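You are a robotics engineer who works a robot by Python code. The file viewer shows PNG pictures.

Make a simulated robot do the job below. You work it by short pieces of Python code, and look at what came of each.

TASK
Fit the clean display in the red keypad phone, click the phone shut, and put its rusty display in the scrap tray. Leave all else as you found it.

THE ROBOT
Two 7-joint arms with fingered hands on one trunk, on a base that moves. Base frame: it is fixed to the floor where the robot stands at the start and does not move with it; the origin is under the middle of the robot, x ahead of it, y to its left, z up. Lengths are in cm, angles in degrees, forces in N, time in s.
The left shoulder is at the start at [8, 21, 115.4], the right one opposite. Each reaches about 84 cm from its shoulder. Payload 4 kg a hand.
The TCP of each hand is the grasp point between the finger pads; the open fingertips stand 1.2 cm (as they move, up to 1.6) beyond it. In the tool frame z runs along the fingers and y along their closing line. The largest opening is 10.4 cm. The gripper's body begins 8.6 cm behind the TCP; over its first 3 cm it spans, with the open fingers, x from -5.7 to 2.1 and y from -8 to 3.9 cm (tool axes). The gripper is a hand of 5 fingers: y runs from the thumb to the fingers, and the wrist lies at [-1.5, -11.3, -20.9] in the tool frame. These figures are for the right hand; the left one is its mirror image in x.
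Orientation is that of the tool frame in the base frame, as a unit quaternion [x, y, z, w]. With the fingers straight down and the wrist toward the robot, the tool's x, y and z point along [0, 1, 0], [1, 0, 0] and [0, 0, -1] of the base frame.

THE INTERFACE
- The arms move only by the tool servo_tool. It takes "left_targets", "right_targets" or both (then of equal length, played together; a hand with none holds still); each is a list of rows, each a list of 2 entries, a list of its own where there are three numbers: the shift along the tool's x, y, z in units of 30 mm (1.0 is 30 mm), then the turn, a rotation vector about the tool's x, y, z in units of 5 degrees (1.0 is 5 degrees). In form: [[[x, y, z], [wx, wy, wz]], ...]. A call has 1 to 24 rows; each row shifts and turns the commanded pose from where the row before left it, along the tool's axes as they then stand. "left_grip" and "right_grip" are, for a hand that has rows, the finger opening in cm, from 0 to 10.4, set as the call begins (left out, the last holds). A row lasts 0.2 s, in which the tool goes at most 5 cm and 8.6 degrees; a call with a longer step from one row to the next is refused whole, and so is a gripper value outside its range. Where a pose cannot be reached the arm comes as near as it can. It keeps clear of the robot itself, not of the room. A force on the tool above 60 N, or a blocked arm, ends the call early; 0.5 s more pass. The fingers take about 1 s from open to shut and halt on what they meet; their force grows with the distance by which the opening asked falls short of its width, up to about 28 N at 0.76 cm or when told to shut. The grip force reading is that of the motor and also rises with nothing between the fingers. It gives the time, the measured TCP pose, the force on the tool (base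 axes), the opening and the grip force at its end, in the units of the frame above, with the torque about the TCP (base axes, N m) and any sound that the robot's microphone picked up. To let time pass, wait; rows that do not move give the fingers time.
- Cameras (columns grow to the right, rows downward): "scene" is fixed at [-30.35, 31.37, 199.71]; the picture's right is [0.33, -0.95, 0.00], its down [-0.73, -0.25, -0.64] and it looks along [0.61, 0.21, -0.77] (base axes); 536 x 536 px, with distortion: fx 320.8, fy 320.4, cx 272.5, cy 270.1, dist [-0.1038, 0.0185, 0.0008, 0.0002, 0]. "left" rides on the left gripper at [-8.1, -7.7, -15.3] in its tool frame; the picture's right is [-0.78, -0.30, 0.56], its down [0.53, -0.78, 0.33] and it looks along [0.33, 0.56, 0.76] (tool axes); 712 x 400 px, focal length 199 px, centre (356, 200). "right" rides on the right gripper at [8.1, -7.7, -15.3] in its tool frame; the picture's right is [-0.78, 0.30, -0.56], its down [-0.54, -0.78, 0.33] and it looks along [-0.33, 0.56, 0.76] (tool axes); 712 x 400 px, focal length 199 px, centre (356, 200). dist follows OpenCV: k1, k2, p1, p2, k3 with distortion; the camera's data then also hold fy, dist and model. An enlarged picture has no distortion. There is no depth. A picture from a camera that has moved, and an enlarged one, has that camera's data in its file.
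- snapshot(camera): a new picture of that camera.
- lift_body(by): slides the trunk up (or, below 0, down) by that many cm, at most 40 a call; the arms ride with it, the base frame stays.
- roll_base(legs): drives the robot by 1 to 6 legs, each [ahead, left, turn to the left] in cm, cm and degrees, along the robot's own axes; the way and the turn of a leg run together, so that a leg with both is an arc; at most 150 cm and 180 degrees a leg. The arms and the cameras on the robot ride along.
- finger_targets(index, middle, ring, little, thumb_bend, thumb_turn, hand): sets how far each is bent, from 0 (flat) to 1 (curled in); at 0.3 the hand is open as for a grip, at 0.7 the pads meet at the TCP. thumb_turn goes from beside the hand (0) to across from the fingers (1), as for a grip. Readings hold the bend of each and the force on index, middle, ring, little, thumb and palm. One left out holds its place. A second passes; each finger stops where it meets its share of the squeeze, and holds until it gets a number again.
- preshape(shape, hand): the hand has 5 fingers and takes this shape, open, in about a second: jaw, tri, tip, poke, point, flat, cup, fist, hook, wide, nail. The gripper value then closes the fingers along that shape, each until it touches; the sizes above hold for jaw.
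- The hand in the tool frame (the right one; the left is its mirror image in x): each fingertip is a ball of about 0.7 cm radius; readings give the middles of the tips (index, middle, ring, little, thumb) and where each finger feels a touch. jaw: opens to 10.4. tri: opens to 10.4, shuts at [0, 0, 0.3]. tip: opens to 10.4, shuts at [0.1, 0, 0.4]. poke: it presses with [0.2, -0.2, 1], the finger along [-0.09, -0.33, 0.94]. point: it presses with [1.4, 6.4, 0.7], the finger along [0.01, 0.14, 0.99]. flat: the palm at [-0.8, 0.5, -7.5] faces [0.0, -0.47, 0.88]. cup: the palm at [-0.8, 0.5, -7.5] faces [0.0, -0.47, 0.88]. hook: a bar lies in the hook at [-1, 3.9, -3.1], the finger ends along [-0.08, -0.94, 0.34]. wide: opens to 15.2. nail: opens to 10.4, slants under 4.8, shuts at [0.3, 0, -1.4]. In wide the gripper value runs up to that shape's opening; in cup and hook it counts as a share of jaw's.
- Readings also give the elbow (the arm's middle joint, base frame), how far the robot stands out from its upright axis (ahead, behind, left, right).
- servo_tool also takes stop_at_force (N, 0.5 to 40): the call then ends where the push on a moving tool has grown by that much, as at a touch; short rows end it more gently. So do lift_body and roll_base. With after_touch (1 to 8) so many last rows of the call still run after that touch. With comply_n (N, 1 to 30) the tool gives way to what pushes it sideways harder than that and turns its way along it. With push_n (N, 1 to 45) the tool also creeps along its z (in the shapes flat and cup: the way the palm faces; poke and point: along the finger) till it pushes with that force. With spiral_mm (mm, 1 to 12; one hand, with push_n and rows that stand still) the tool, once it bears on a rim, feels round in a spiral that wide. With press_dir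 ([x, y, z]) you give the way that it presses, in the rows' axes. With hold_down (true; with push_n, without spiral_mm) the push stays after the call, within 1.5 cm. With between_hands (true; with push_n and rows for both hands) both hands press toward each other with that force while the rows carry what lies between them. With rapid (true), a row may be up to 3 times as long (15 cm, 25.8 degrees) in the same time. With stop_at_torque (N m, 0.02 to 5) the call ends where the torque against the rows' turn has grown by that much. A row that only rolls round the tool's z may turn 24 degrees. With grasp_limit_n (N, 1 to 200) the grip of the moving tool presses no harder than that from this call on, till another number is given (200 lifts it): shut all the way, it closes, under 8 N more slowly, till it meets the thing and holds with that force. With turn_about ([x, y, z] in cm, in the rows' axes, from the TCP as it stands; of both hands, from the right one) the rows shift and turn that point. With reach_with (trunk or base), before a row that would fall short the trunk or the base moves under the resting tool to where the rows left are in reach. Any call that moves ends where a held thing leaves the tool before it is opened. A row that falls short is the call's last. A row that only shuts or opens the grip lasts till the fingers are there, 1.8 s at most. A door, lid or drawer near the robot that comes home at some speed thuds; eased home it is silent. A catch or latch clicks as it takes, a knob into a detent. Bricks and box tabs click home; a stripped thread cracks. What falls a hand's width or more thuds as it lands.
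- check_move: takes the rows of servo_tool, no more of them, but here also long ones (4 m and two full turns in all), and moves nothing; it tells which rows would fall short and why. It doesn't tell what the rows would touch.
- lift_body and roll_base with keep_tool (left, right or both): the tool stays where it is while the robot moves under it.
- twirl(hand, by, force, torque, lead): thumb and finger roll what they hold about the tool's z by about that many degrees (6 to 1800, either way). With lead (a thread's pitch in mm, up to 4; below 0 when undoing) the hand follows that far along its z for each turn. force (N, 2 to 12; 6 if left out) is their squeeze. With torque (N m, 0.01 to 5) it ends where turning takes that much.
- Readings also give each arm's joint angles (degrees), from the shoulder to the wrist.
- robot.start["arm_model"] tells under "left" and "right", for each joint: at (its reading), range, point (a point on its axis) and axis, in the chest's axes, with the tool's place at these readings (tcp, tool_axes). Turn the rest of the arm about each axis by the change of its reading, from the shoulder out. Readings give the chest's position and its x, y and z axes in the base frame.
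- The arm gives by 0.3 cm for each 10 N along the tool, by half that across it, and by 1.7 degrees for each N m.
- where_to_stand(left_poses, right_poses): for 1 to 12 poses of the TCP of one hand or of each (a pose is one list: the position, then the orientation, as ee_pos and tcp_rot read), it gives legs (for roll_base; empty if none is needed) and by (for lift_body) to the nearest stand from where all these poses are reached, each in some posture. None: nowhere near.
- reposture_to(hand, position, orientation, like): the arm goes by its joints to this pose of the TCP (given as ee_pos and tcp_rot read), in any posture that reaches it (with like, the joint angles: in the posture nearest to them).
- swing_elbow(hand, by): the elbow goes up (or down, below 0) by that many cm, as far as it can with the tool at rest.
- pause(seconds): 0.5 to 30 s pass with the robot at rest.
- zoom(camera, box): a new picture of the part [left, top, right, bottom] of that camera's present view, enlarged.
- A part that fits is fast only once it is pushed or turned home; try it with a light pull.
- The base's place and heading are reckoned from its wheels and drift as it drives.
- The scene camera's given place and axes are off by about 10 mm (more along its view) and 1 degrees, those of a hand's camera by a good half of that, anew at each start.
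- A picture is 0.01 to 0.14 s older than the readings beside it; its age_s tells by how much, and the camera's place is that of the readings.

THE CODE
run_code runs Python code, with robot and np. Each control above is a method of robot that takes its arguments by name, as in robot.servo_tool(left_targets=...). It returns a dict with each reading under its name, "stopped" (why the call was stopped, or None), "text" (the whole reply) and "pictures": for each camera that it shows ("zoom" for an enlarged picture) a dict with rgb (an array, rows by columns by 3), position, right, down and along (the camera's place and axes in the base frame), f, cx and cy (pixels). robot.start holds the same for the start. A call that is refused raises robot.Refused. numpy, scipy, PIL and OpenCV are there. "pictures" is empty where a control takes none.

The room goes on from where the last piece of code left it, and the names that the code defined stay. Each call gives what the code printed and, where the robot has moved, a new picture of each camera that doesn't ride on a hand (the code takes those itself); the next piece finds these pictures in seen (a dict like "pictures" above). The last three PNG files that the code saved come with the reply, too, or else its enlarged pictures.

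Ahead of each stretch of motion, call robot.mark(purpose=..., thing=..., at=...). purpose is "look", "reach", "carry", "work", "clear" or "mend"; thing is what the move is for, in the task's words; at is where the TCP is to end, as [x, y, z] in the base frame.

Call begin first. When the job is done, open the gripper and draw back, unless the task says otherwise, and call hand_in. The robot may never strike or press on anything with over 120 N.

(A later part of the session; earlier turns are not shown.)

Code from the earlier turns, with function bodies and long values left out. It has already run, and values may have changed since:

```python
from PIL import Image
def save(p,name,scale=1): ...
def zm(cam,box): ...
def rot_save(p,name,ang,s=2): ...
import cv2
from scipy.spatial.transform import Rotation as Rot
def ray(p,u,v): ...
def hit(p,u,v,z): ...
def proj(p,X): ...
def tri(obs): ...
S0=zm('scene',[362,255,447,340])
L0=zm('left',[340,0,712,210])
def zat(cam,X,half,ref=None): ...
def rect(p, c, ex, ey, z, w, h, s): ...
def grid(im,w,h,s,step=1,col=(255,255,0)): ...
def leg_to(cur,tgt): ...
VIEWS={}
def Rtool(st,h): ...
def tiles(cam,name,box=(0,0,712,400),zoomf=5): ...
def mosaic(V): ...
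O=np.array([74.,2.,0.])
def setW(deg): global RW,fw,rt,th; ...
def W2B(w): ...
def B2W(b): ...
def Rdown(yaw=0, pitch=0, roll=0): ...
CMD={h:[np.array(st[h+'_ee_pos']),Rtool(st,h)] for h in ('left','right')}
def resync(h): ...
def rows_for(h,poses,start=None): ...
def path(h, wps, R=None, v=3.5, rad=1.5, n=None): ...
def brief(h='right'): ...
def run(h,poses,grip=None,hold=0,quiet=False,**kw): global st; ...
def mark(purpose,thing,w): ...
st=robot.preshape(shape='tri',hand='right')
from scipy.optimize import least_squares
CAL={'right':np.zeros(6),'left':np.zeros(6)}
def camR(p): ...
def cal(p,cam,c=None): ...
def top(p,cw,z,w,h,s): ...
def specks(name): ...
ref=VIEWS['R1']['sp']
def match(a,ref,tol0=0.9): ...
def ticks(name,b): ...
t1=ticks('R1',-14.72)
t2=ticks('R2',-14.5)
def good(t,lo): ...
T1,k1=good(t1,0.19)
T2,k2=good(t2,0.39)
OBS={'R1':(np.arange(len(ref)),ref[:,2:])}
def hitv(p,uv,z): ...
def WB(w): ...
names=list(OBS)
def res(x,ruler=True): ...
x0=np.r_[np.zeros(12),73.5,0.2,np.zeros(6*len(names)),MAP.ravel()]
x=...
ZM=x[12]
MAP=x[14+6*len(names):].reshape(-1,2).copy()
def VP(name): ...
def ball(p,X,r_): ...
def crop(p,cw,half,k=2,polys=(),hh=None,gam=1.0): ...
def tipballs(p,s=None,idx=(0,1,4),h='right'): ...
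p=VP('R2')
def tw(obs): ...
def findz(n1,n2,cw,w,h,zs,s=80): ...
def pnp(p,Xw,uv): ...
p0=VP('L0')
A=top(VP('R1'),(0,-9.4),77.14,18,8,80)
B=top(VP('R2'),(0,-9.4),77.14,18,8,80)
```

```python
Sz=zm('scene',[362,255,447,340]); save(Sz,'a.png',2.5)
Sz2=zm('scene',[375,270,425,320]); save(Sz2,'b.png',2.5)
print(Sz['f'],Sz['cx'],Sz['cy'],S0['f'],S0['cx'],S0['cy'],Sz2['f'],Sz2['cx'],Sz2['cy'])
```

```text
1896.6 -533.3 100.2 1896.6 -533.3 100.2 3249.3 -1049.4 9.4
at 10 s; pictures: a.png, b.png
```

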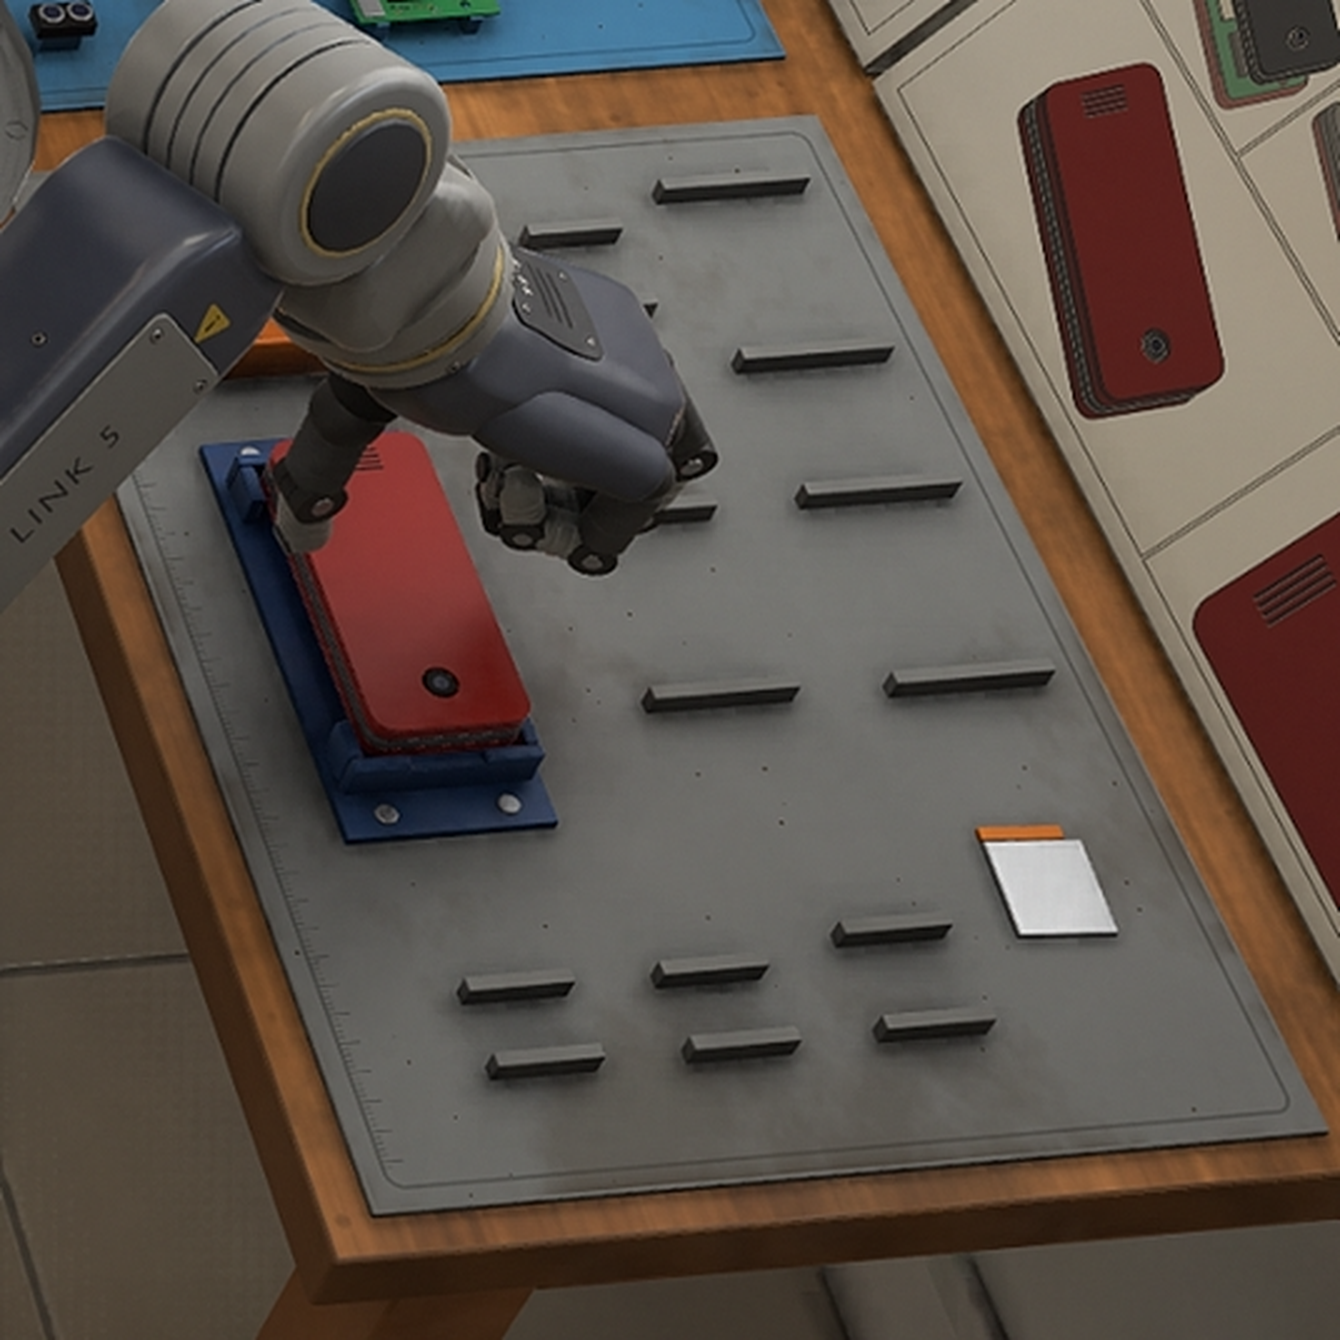

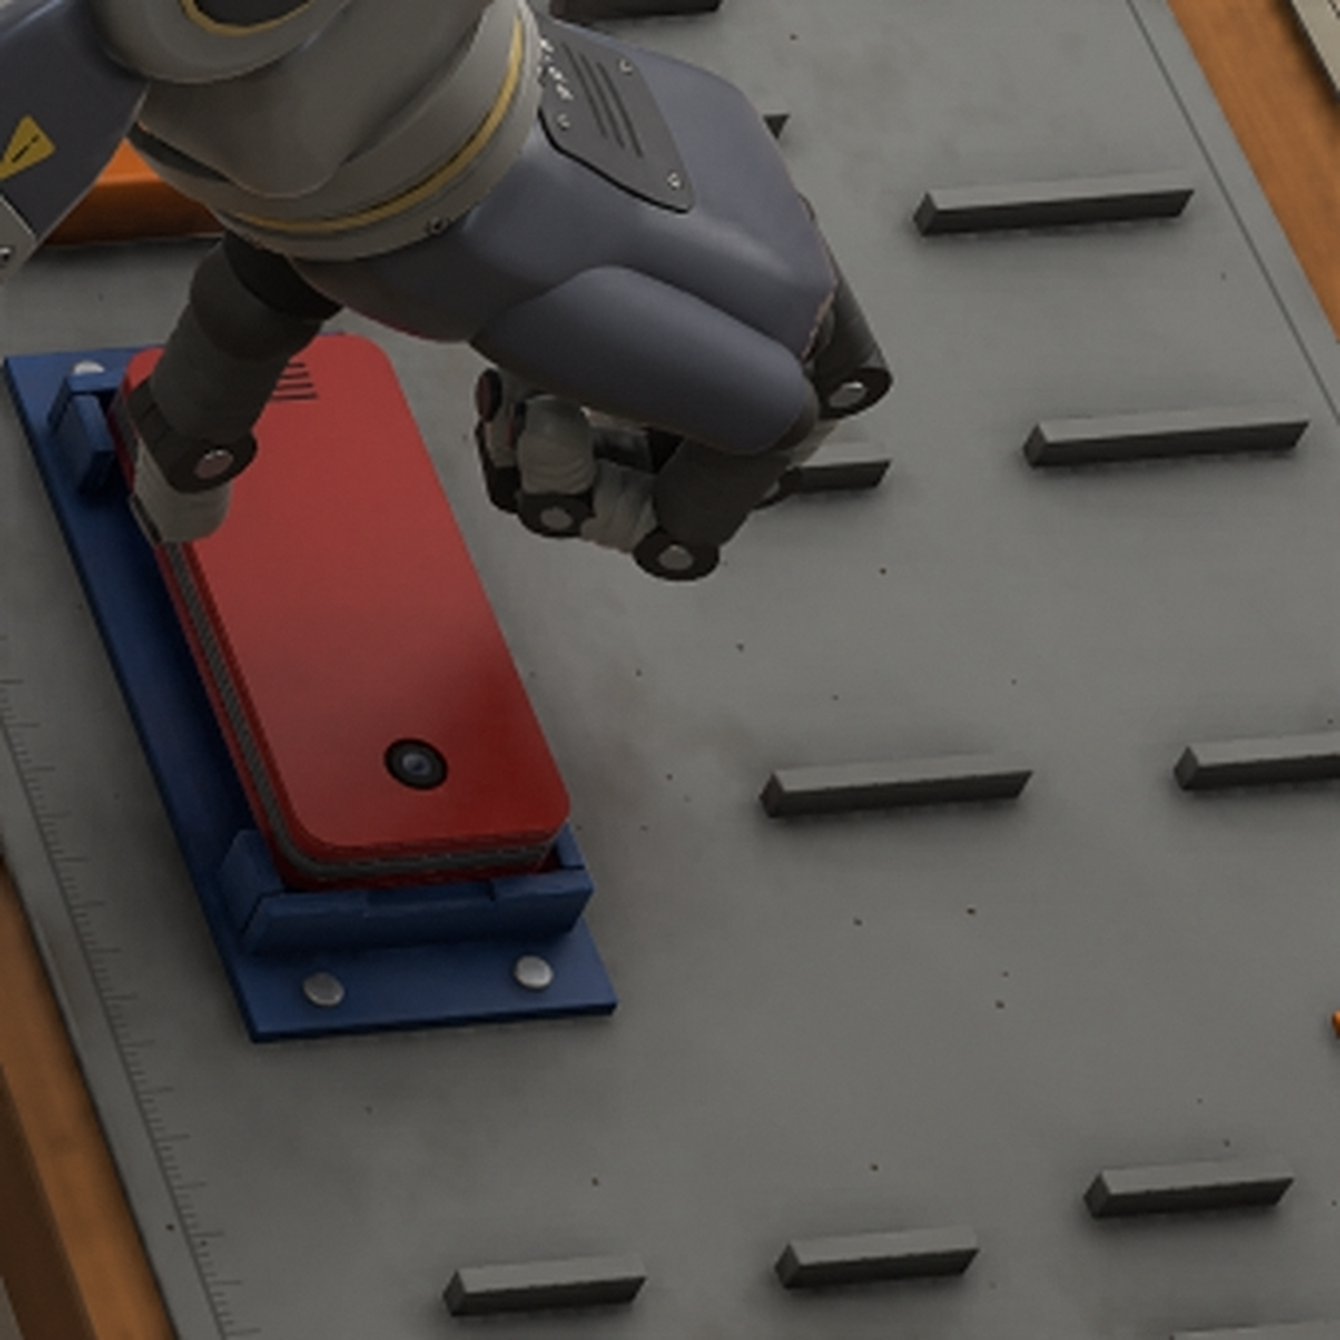

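```python
def fitpose(p,Xw,uv,d0=None,sr=1.,stn=1.,spx=.2):
    d0=np.zeros(6) if d0 is None else d0; Xb=WB(Xw)
    f=lambda d:np.r_[((proj(cal(p,None,d),Xb)-uv)/spx).ravel(),(d-d0)[:3]/sr,(d-d0)[3:]/stn]
    so=least_squares(f,d0,loss='soft_l1'); return so.x,np.abs(so.fun[:-6]).mean()*spx
lensW=hitv(VP('R1'),proj(VP('R1'),W2B([3.21,-9.43,77.12])),77.12)[0]
def fromtop(name,cw,z,w,h,s,u,v,ztrue):
    p=VP(name); return hitv(p,proj(p,W2B([cw[0]+(u-w*s/2)/s,cw[1]-(v-h*s/2)/s,z])),ztrue)[0]
bN=fromtop('R1',(0,-9.4),77.14,18,8,80,1187,467,74.51); bF=fromtop('R1',(0,-9.4),77.14,18,8,80,1187,176,74.51); bL=fromtop('R1',(0,-9.4),77.14,18,8,80,147,465,74.51)
print(lensW,bN,bF,bL)
uv=np.array([(416,763),(323,988),(533,972)])/2.5-.3
d,e=fitpose(Sz2,np.array([lensW,bN,bF]),uv); print(d,e)
CAL['scene']=d.copy()
VIEWS['S1']=dict(p=Sz2,cam='scene')
man=np.array([(971,911),(858,921),(1000,1004),(874,1167),(596,1182),(1226,1142),(883,571),(740,647),(639,673),(669,776),(170,1227),(369,1109),(793,37),(1223,276),(835,697),(1014,682)])/2.5-.3
g=cv2.GaussianBlur(Sz2['rgb'].astype(np.float32).mean(2),(0,0),.6)
def refine(g,uv,r_=3):
    u,v=np.round(uv).astype(int); P=g[v-r_:v+r_+1,u-r_:u+r_+1]; w=np.maximum(np.median(P)-P-0.3*(np.median(P)-P.min()),0); yy,xx=np.mgrid[-r_:r_+1,-r_:r_+1]
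    return np.array([u+(w*xx).sum()/w.sum(),v+(w*yy).sum()/w.sum()])
man=np.array([refine(g,m) for m in man])
h=hitv(VP('S1'),man,ZM); D=np.linalg.norm(h[:,None,:2]-MAP[None],axis=2); j=D.argmin(1); print(D.min(1)); m=D.min(1)<.3
d,e=fitpose(Sz2,np.r_[np.c_[MAP[j[m]],np.full(m.sum(),ZM)],[lensW,bN,bF]],np.r_[man[m],uv]); print(d,e); CAL['scene']=d.copy()
pS=VP('S1'); print(proj(pS,WB([lensW,bN,bF]))-uv)
polys=tipballs(pS)
q=crop(pS,[0,-13.7,81.7],70,8,polys,gam=.6); save(q,'a.png')
q2=crop(VP('R2'),[0,-13.7,81.7],140,4,tipballs(VP('R2')),gam=.7); save(q2,'b.png')
```

```text
[ 3.21 -9.43 77.12] [  6.19 -11.4   74.51] [ 6.19 -7.49 74.51] [ -7.78 -11.37  74.51]
[-0.23 -1.03 -1.1   0.09  0.42  0.03] 0.04944997608949109
[0.06 0.05 0.05 0.03 0.02 0.06 0.1  0.08 0.05 0.05 3.67 0.02 0.16 0.19 0.08 0.11]
[-0.44 -0.83 -0.9  -0.3  -0.28  0.49] 0.11212939693086905
[[-0.05 -0.13]
 [ 0.1   0.23]
 [ 0.02 -0.31]]
at 10 s; pictures: a.png, b.png
```

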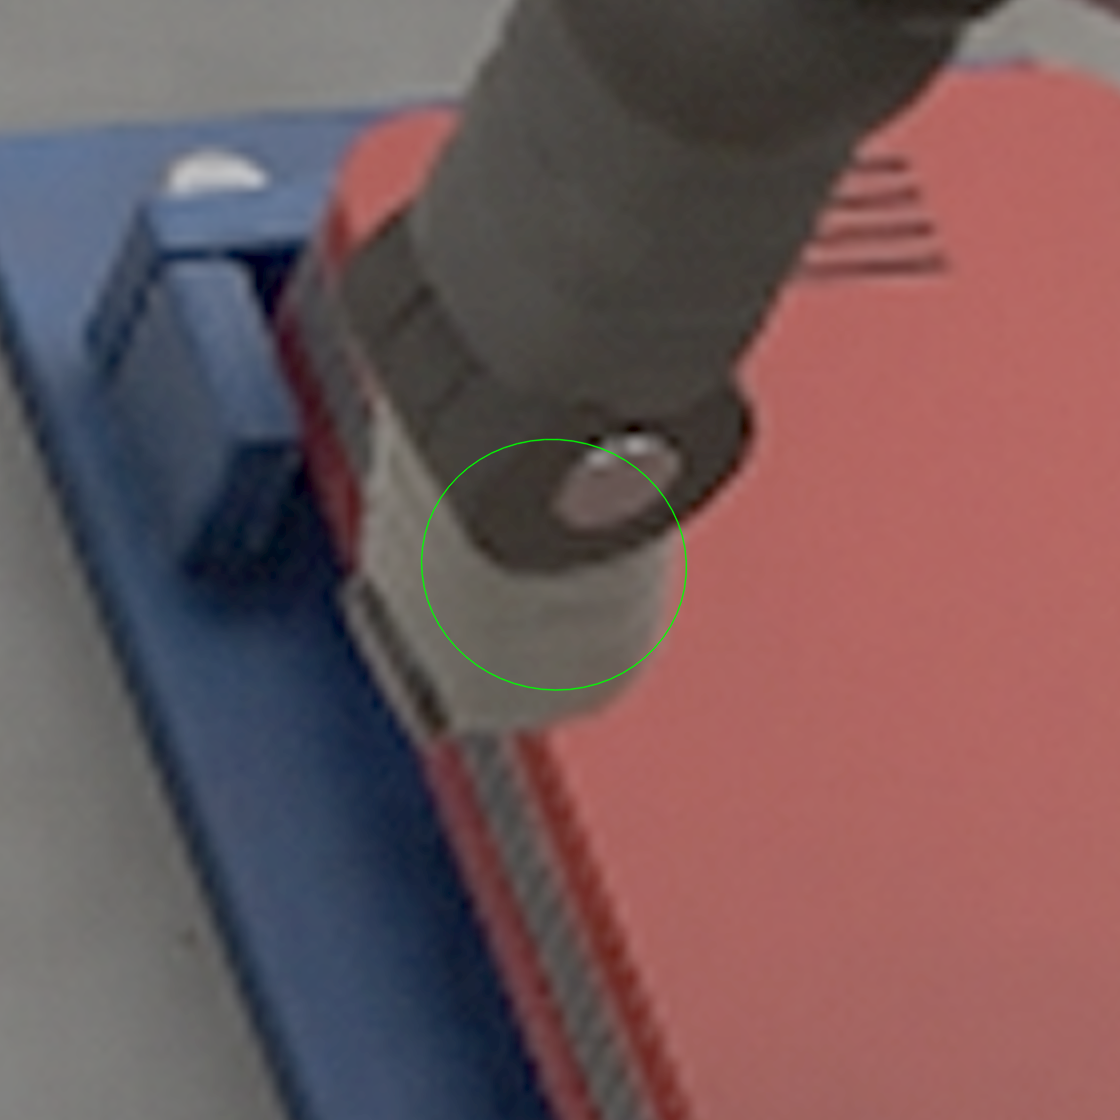

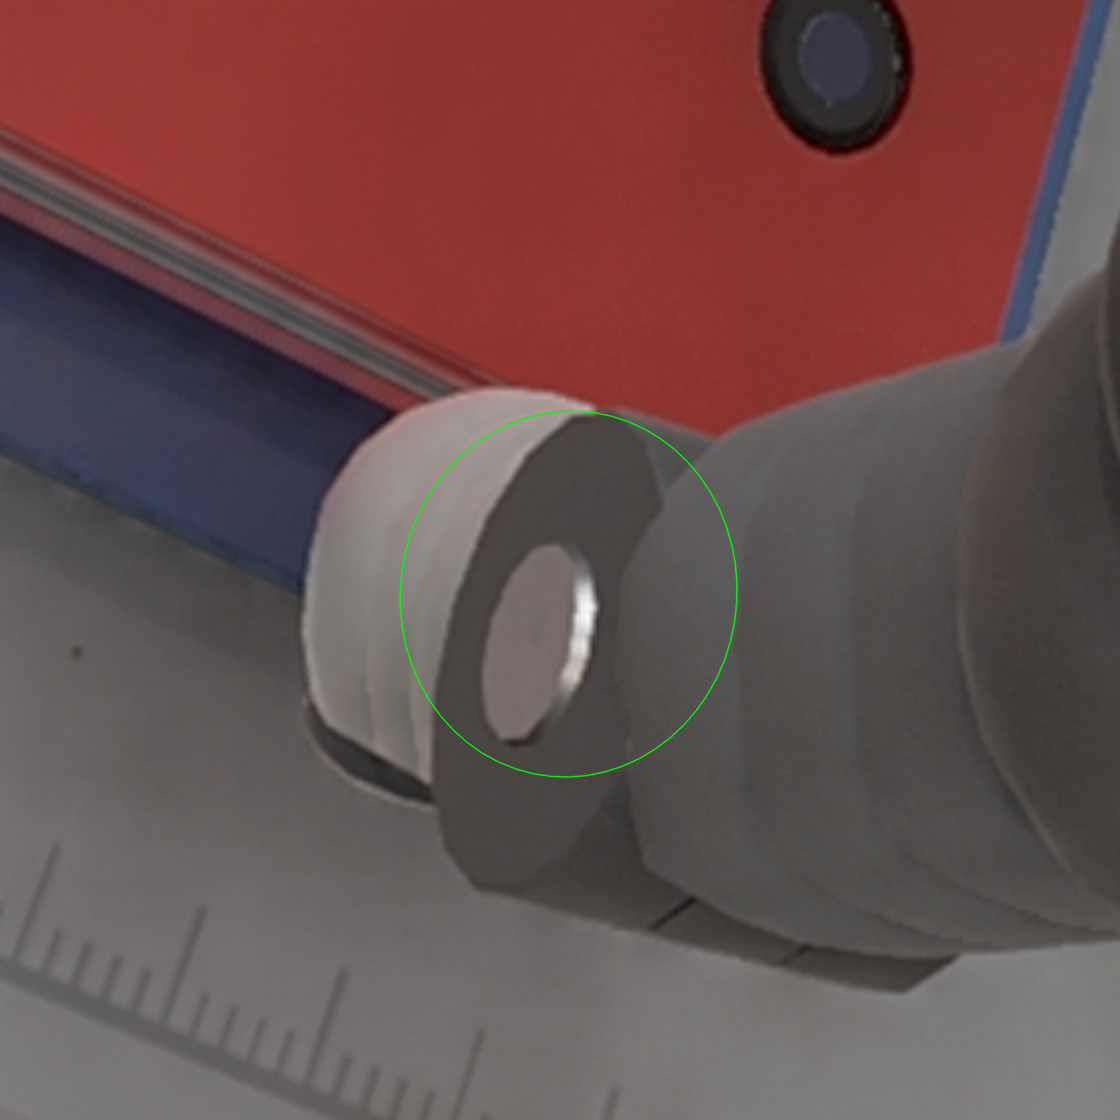

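```python
X,r_=tri([(q,517,592),(q2,495,597)]); print(B2W(X),r_)
Xp=np.array(st['right_ee_pos'])+Rtool(st,'right')@np.array([0,-4.3,0.25]); print(B2W(Xp), B2W(X)-B2W(Xp))
for uvs in ((510,585),(525,600)):
    X,r_=tri([(q,*uvs),(q2,495,597)]); print(B2W(X)-B2W(Xp),r_)
# index and middle rays
p=VP('R2'); qq=crop(p,[0,-9.4,82],330,2)
for uvs,t in (((660,295),[.87,4.2,.35]),((783,377),[-.85,4.2,.39])):
    Xp=np.array(st['right_ee_pos'])+Rtool(st,'right')@np.array(t)
    for dz in (-.2,-.3,-.4): print(hitv(qq,np.array(uvs,float),Xp[2]+dz)[0]-B2W(Xp))
print(B2W(p['position']),B2W(st['right_ee_pos']),VIEWS['R2']['d'])
```

```text
[ -0.07 -13.87  81.35] [0. 0.]
[ -0.   -13.74  81.77] [-0.07 -0.13 -0.42]
[-0.09 -0.16 -0.38] [0.02 0.02]
[-0.04 -0.11 -0.46] [0.02 0.02]
[-0.18 -0.19 -0.2 ]
[-0.13 -0.12 -0.3 ]
[-0.08 -0.04 -0.4 ]
[-0.15 -0.14 -0.2 ]
[-0.09 -0.06 -0.3 ]
[-0.03  0.01 -0.4 ]
[ -8.52 -17.22  97.27] [ 0.01 -9.44 82.01] [-0.04 -0.07  0.01 -0.02  0.01  0.03]
at 10 s; pictures: none, as the robot has not moved
```

```python
OFF=np.array([.1,.08,.33])
for cam,n in (('right','R2'),('left','L1'),('scene','S1')):
    CAL[cam][3:]+=camR(VIEWS[n]['p']).T@(RW@OFF)
MAP=MAP+OFF[:2]; ZM+=OFF[2]; print(CAL,ZM)
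def locate(name):
    V=VIEWS[name]; V['d']=np.zeros(6); sp=specks(name); V['sp']=sp
    i,j,d=match(sp,MAP,0.5)
    c=CAL[V['cam']]
    dd,e=fitpose(V['p'],np.c_[MAP[j],np.full(len(j),ZM)],sp[i,2:],c,sr=.15,stn=.1,spx=.15); V['d']=dd-c
    V['obs']=(j,sp[i,2:])
    # where the tool really is, against its reading
    p0=cal(V['p'],V['cam']); p1=VP(name); h=V['cam']; T=np.array(V['st'][h+'_ee_pos'])
    dR=camR(p1)@camR(p0).T; T1=p1['position']+dR@(T-p0['position']); V['tcp']=B2W(T1); V['R']=dR@Rtool(V['st'],h)
    print(name,'specks',len(i),'err %.2f'%e,'tcp read',B2W(T),'seen',V['tcp'],'rot',RW.T@Rot.from_matrix(dR).as_rotvec(degrees=True))
def look(name,box=(130,0,480,400)):
    mosaic(tiles('right',name,box=box)); locate(name); return VP(name)
locate('R2')
COV=np.array([-0.71,-9.34,77.45])
g=[COV[0]-0.08,COV[1]+0.04,77.66]
mark('reach','back cover of the red keypad phone',g)
run('right',path('right',[g],v=1.5),grip=6.2)
p=look('R3')
save(crop(p,[-0.7,-9.4,77.4],380,1.8,tipballs(p),hh=330,gam=.75),'a.png')
def sc(name,cw,half=110,k=5,box=[375,270,425,320],balls=True):
    VIEWS[name]=dict(p=zm('scene',box),cam='scene'); p=VP(name); return crop(p,cw,half,k,tipballs(p) if balls else (),gam=.65)
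save(sc('S2',[0,-10,77.4]),'b.png')
```

```text
{'right': array([ 0.04, -0.3 ,  0.42,  0.19, -0.23, -0.41]), 'left': array([-0.18, -0.13, -0.31,  0.13, -0.33, -0.17]), 'scene': array([-0.44, -0.83, -0.9 , -0.2 , -0.42,  0.18])} 74.27503358068492
R2 specks 32 err 0.03 tcp read [ 0.01 -9.44 82.01] seen [-0.01 -9.45 81.96] rot [-0.07  0.05 -0.01]
right t 10.7 W [-0.74 -9.52 77.79] cmd [-0.79 -9.3  77.66] pitch/roll/yaw [-0.11  0.03 -0.16] F_W [-0.05  0.13  0.7 ] T_W [-0.01  0.   -0.01] gap 6.08 gf 0.0 ff [0.1, 0.0, 0.0, 0.0, 0.1, 0.0] stopped None
  tips [[0.93, 3.79, 0.43], [-0.9, 3.79, 0.38], [-2.46, -0.81, -5.48], [-3.6, -0.75, -6.22], [0.01, -3.87, 0.31]] joints [-16.4, 0.3, -16.7, 112.6, -19.4, -81.2, 30.7]
  > right joints allow a turn about the tool's z of: [60.0, -240.0]
R3 specks 26 err 0.03 tcp read [-0.74 -9.52 77.79] seen [-0.87 -9.59 77.62] rot [ 0.03 -0.13 -0.02]
at 11 s; pictures: scene, a.png, b.png
```

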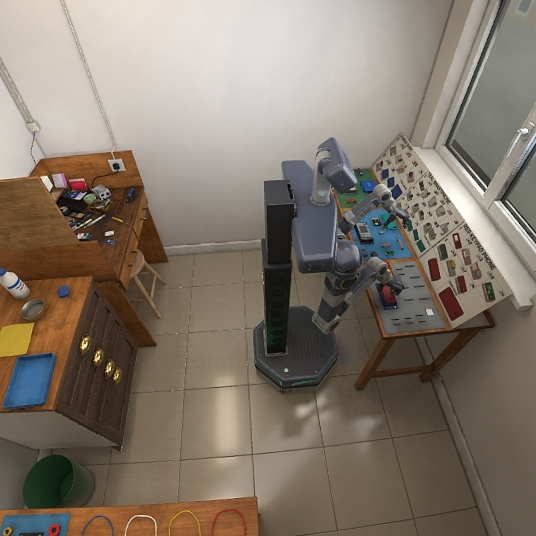

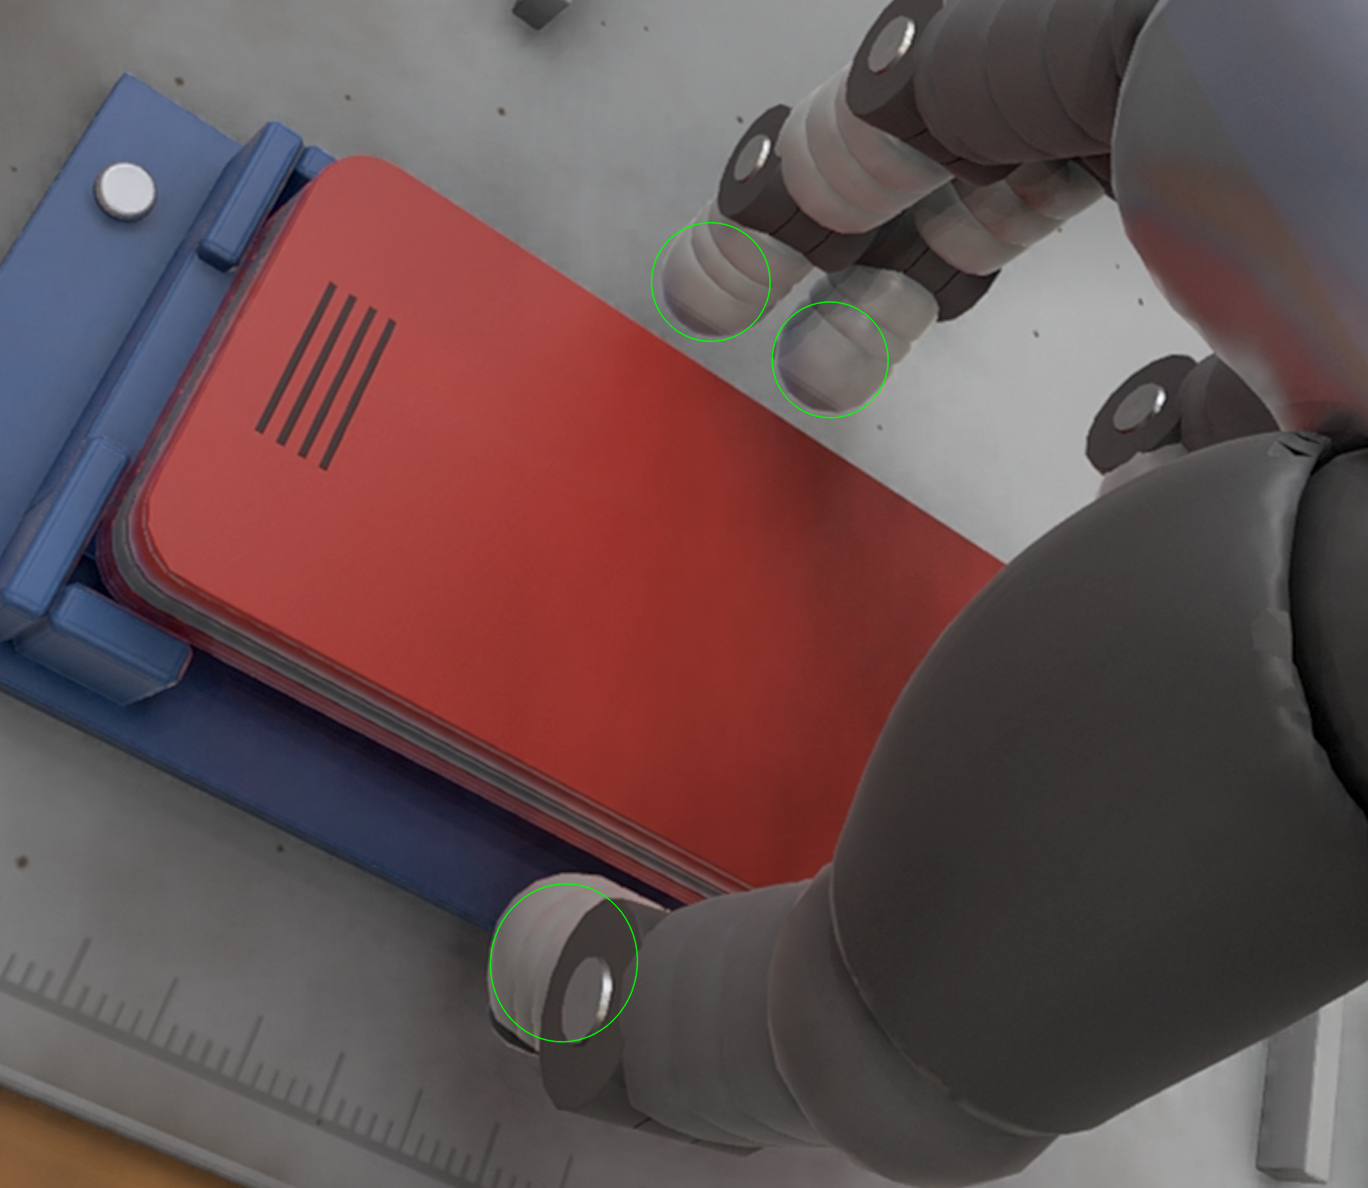

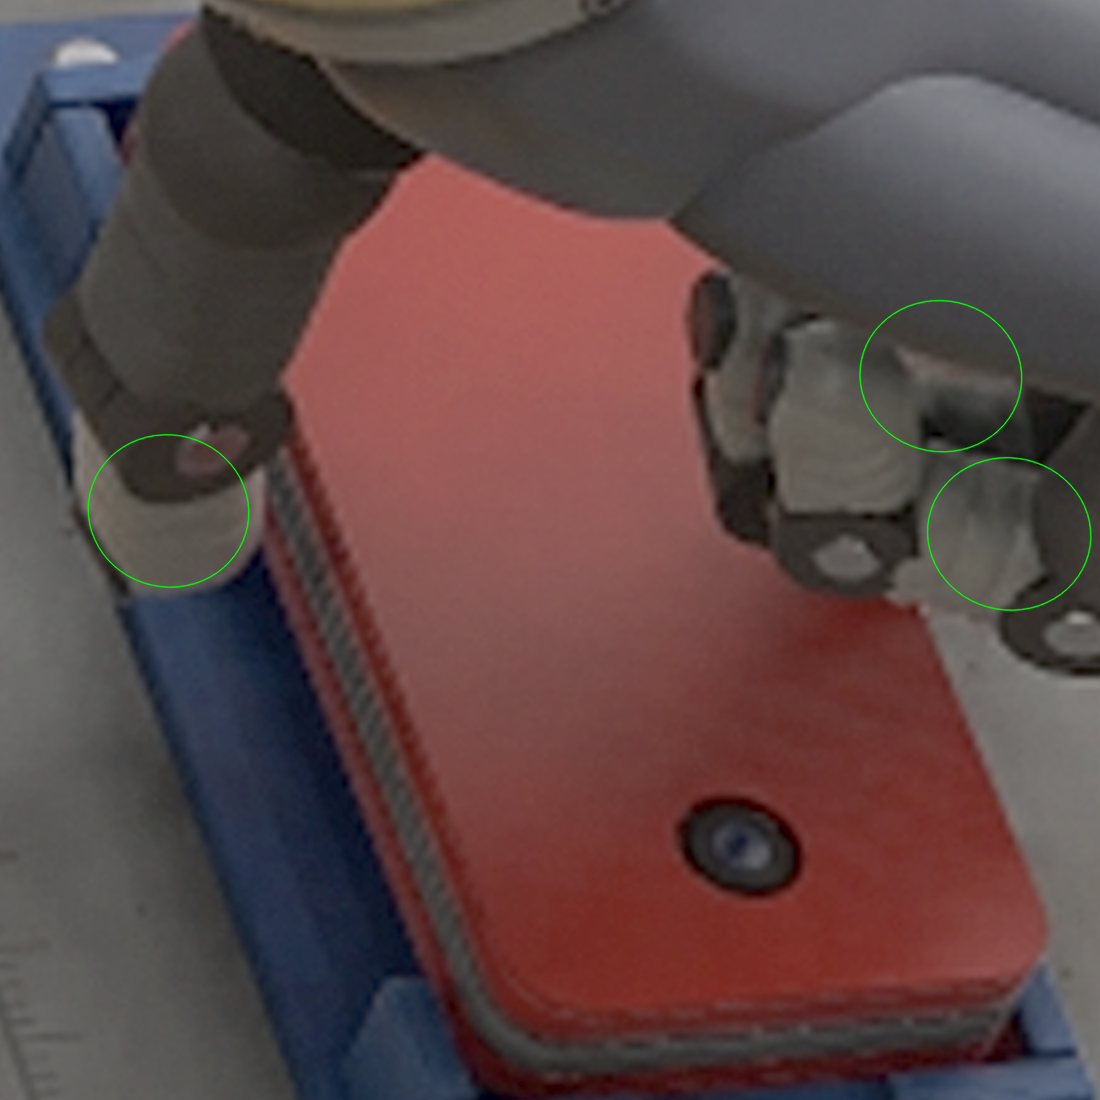

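```python
def nudge(h,dw,n=1,R=None,**kw):
    p0,R0_=CMD[h]; R=R0_ if R is None else R; rv=Rot.from_matrix(R0_.T@R).as_rotvec()
    return run(h,[(p0+RW@np.array(dw,float)*(i+1)/n,R0_@Rot.from_rotvec(rv*(i+1)/n).as_matrix()) for i in range(n)],**kw)
mark('reach','back cover of the red keypad phone',[-0.71,-9.34,77.66])
nudge('right',[.14,.24,.04])
p=look('R4')
```

```text
right t 11.2 W [-0.66 -9.26 77.9 ] cmd [-0.65 -9.06 77.7 ] pitch/roll/yaw [-0.22  0.05 -0.16] F_W [-0.89 -0.01 -0.7 ] T_W [ 0.02 -0.01  0.03] gap 6.08 gf 0.2 ff [0.0, 0.0, 0.0, 0.0, 0.1, 0.0] stopped None
  tips [[0.93, 3.79, 0.43], [-0.9, 3.79, 0.38], [-2.46, -0.81, -5.48], [-3.6, -0.75, -6.22], [0.01, -3.87, 0.31]] joints [-16.2, 0.7, -16.5, 112.3, -19.0, -81.1, 30.2]
  > right joints allow a turn about the tool's z of: [60.0, -240.0]
R4 specks 26 err 0.04 tcp read [-0.66 -9.26 77.9 ] seen [-0.77 -9.25 77.77] rot [ 0.01 -0.08 -0.05]
at 11 s; pictures: scene, 131_zoom.png, 132_zoom.png, 133_zoom.png
```

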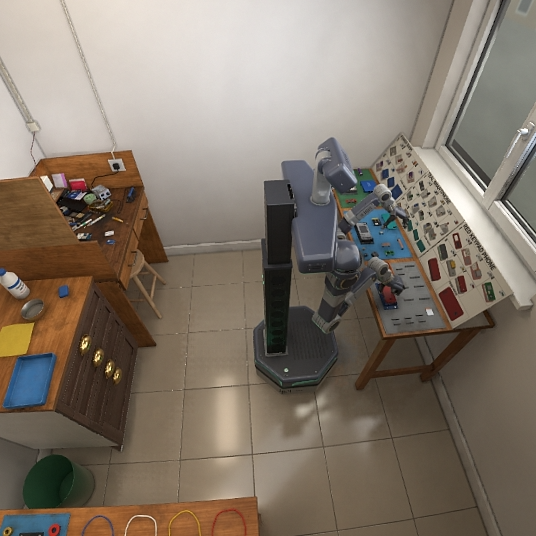

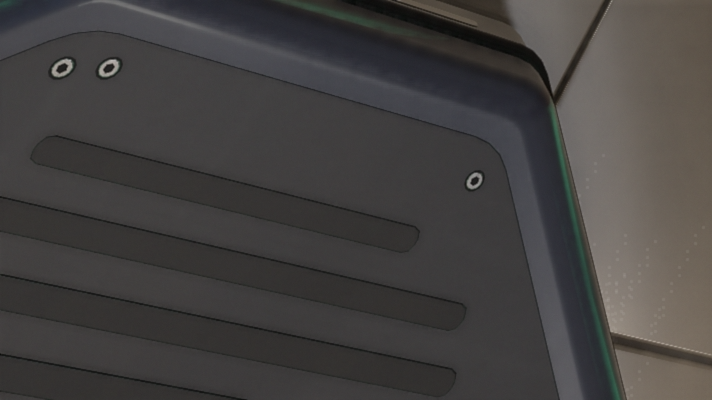

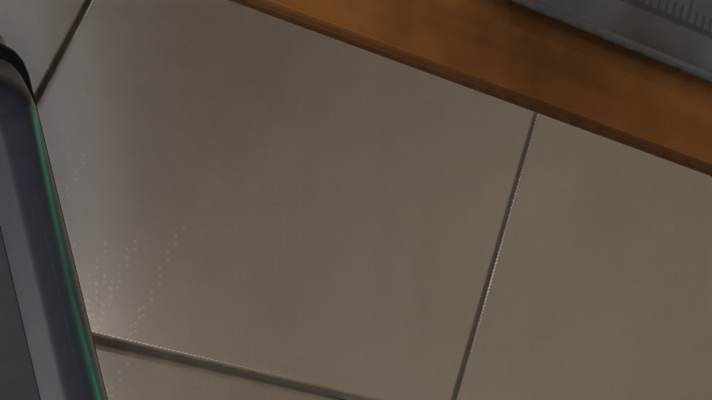

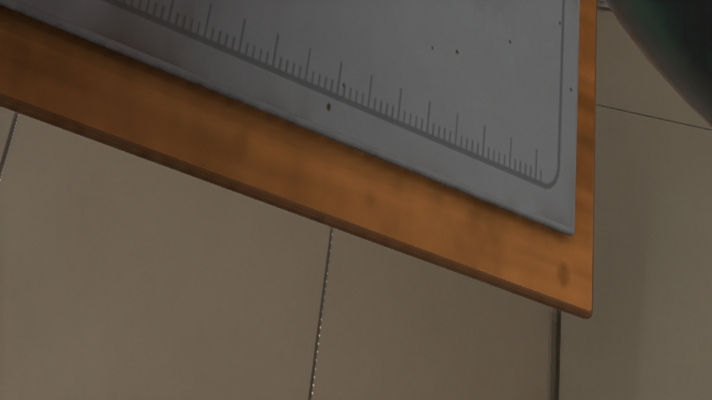

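```python
mark('work','back cover of the red keypad phone',[-0.71,-9.34,77.66])
nudge('right',[0.02,-0.03,-0.1],grip=0,hold=3,grasp_limit_n=14)
p=look('R5')
def tipballs(p,s=None,idx=(0,1,4),h='right',V=None):
    s=s or st
    T,R=(W2B(V['tcp']),V['R']) if V else (np.array(s[h+'_ee_pos']),Rtool(s,h))
    return [ball(p,T+R@np.array(s[h+'_fingertips'][i]),0.7) for i in idx]
save(crop(p,[-0.7,-9.4,77.4],380,1.6,tipballs(p,V=VIEWS['R5']),hh=330,gam=.75),'a.png')
save(sc('S3',[0,-10,77.4],k=4,balls=False),'b.png')
```

```text
right t 12.5 W [-0.55 -9.24 77.72] cmd [-0.63 -9.09 77.6 ] pitch/roll/yaw [-0.11  0.03 -0.16] F_W [ 0.32 -0.26  0.  ] T_W [-0.02  0.01  0.  ] gap 4.44 gf 14.0 ff [6.2, 5.2, 0.0, 0.1, 11.4, 0.0] stopped None
  tips [[0.91, 2.8, 0.35], [-0.78, 2.73, 0.4], [-2.5, -0.69, -5.71], [-3.6, -0.83, -6.48], [-0.02, -3.16, 0.24]] joints [-16.0, 0.5, -16.4, 112.1, -18.9, -80.7, 30.1]
  > right_mean force: [0.05, 0.21, 0.14]
  > right_touch: [[0.88, 2.25, 0.39], [-0.75, 2.28, 0.38], -, -, [-0.07, -2.7, 0.31]]
  > right joints allow a turn about the tool's z of: [60.0, -240.0]
R5 specks 26 err 0.04 tcp read [-0.55 -9.24 77.72] seen [-0.59 -9.31 77.69] rot [-0.01 -0.11  0.03]
at 12 s; pictures: scene, a.png, b.png
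```

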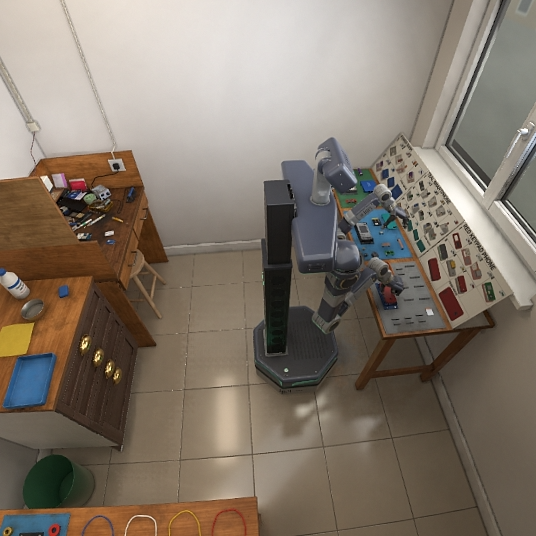

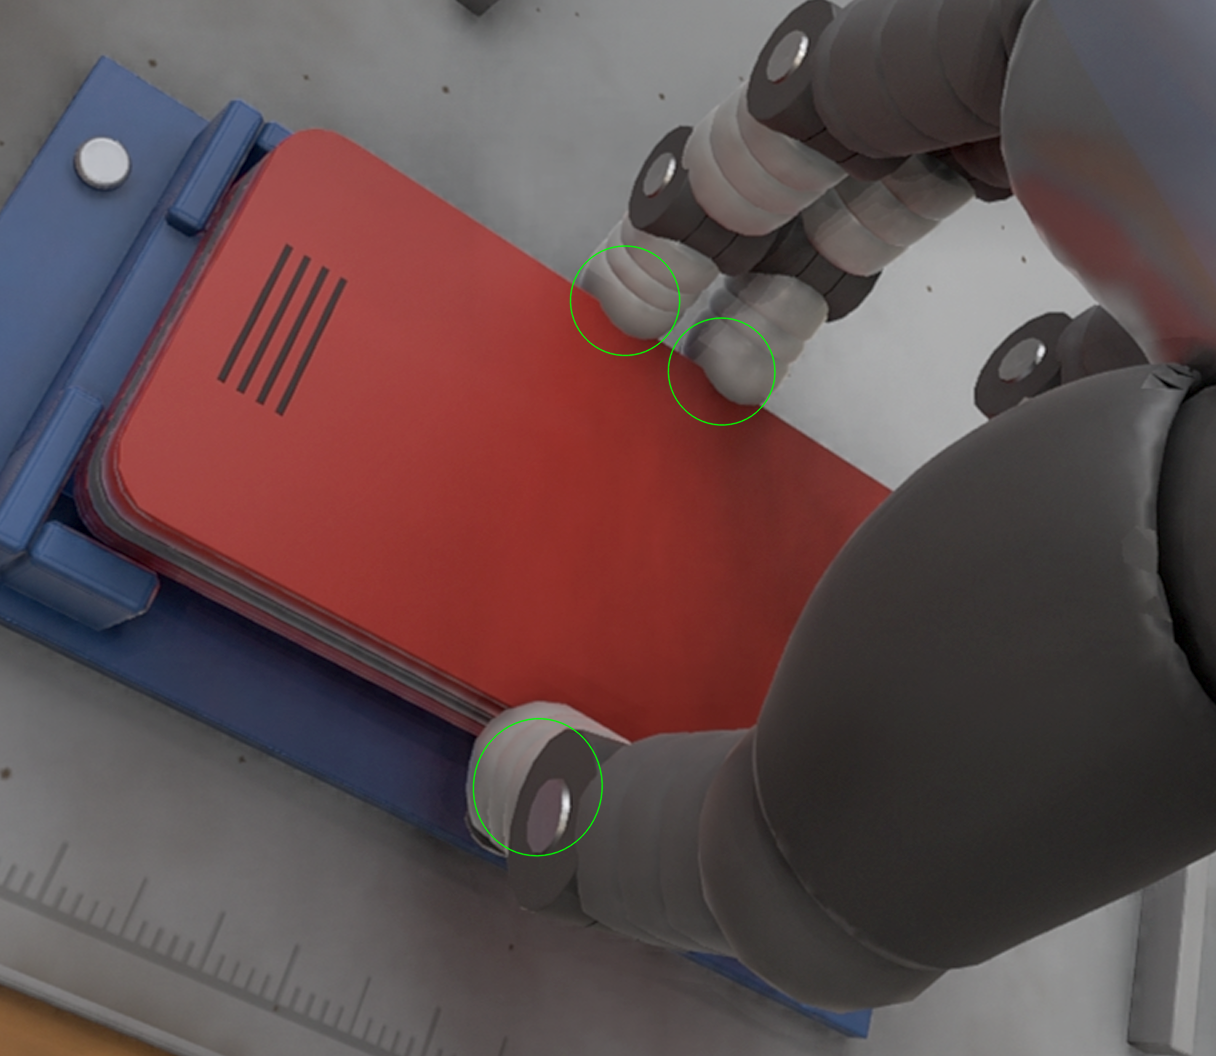

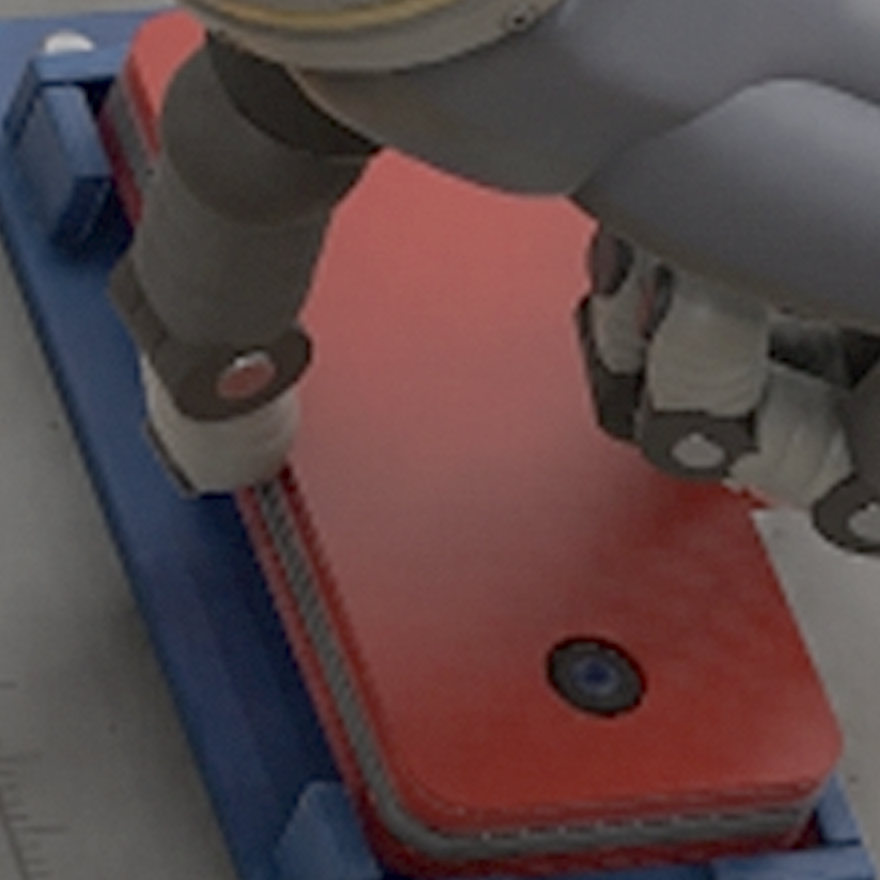

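```python
mark('work','back cover of the red keypad phone',[-0.6,-9.31,78.9])
nudge('right',[0,0,1.2],n=6,stop_at_force=18)
p=look('R6')
save(crop(p,[-0.7,-9.4,77.9],380,1.6,hh=330,gam=.75),'a.png')
save(sc('S4',[0,-10,77.4],k=4,half=130,balls=False),'b.png')
```

```text
right t 14.0 W [-0.6  -9.2  78.86] cmd [-0.63 -9.09 78.8 ] pitch/roll/yaw [-0.11  0.03 -0.16] F_W [ 0.66  0.68 -0.1 ] T_W [ 0.03 -0.01  0.  ] gap 4.37 gf 14.0 ff [7.1, 6.7, 0.0, 0.1, 13.7, 0.1] stopped None
  tips [[0.91, 2.8, 0.35], [-0.81, 2.8, 0.42], [-2.51, -0.36, -6.64], [-3.68, -0.62, -7.01], [-0.02, -3.16, 0.24]] joints [-16.2, 1.7, -16.5, 113.6, -18.7, -83.3, 29.7]
  > right_touch: [[0.87, 2.32, 0.38], [-0.97, 2.31, 0.39], -, -, [0.06, -2.66, 0.33]]
  > right joints allow a turn about the tool's z of: [50.0, -240.0]
R6 specks 25 err 0.03 tcp read [-0.6  -9.2  78.86] seen [-0.69 -9.23 78.7 ] rot [ 0.17 -0.03  0.03]
at 14 s; pictures: scene, a.png, b.png
```

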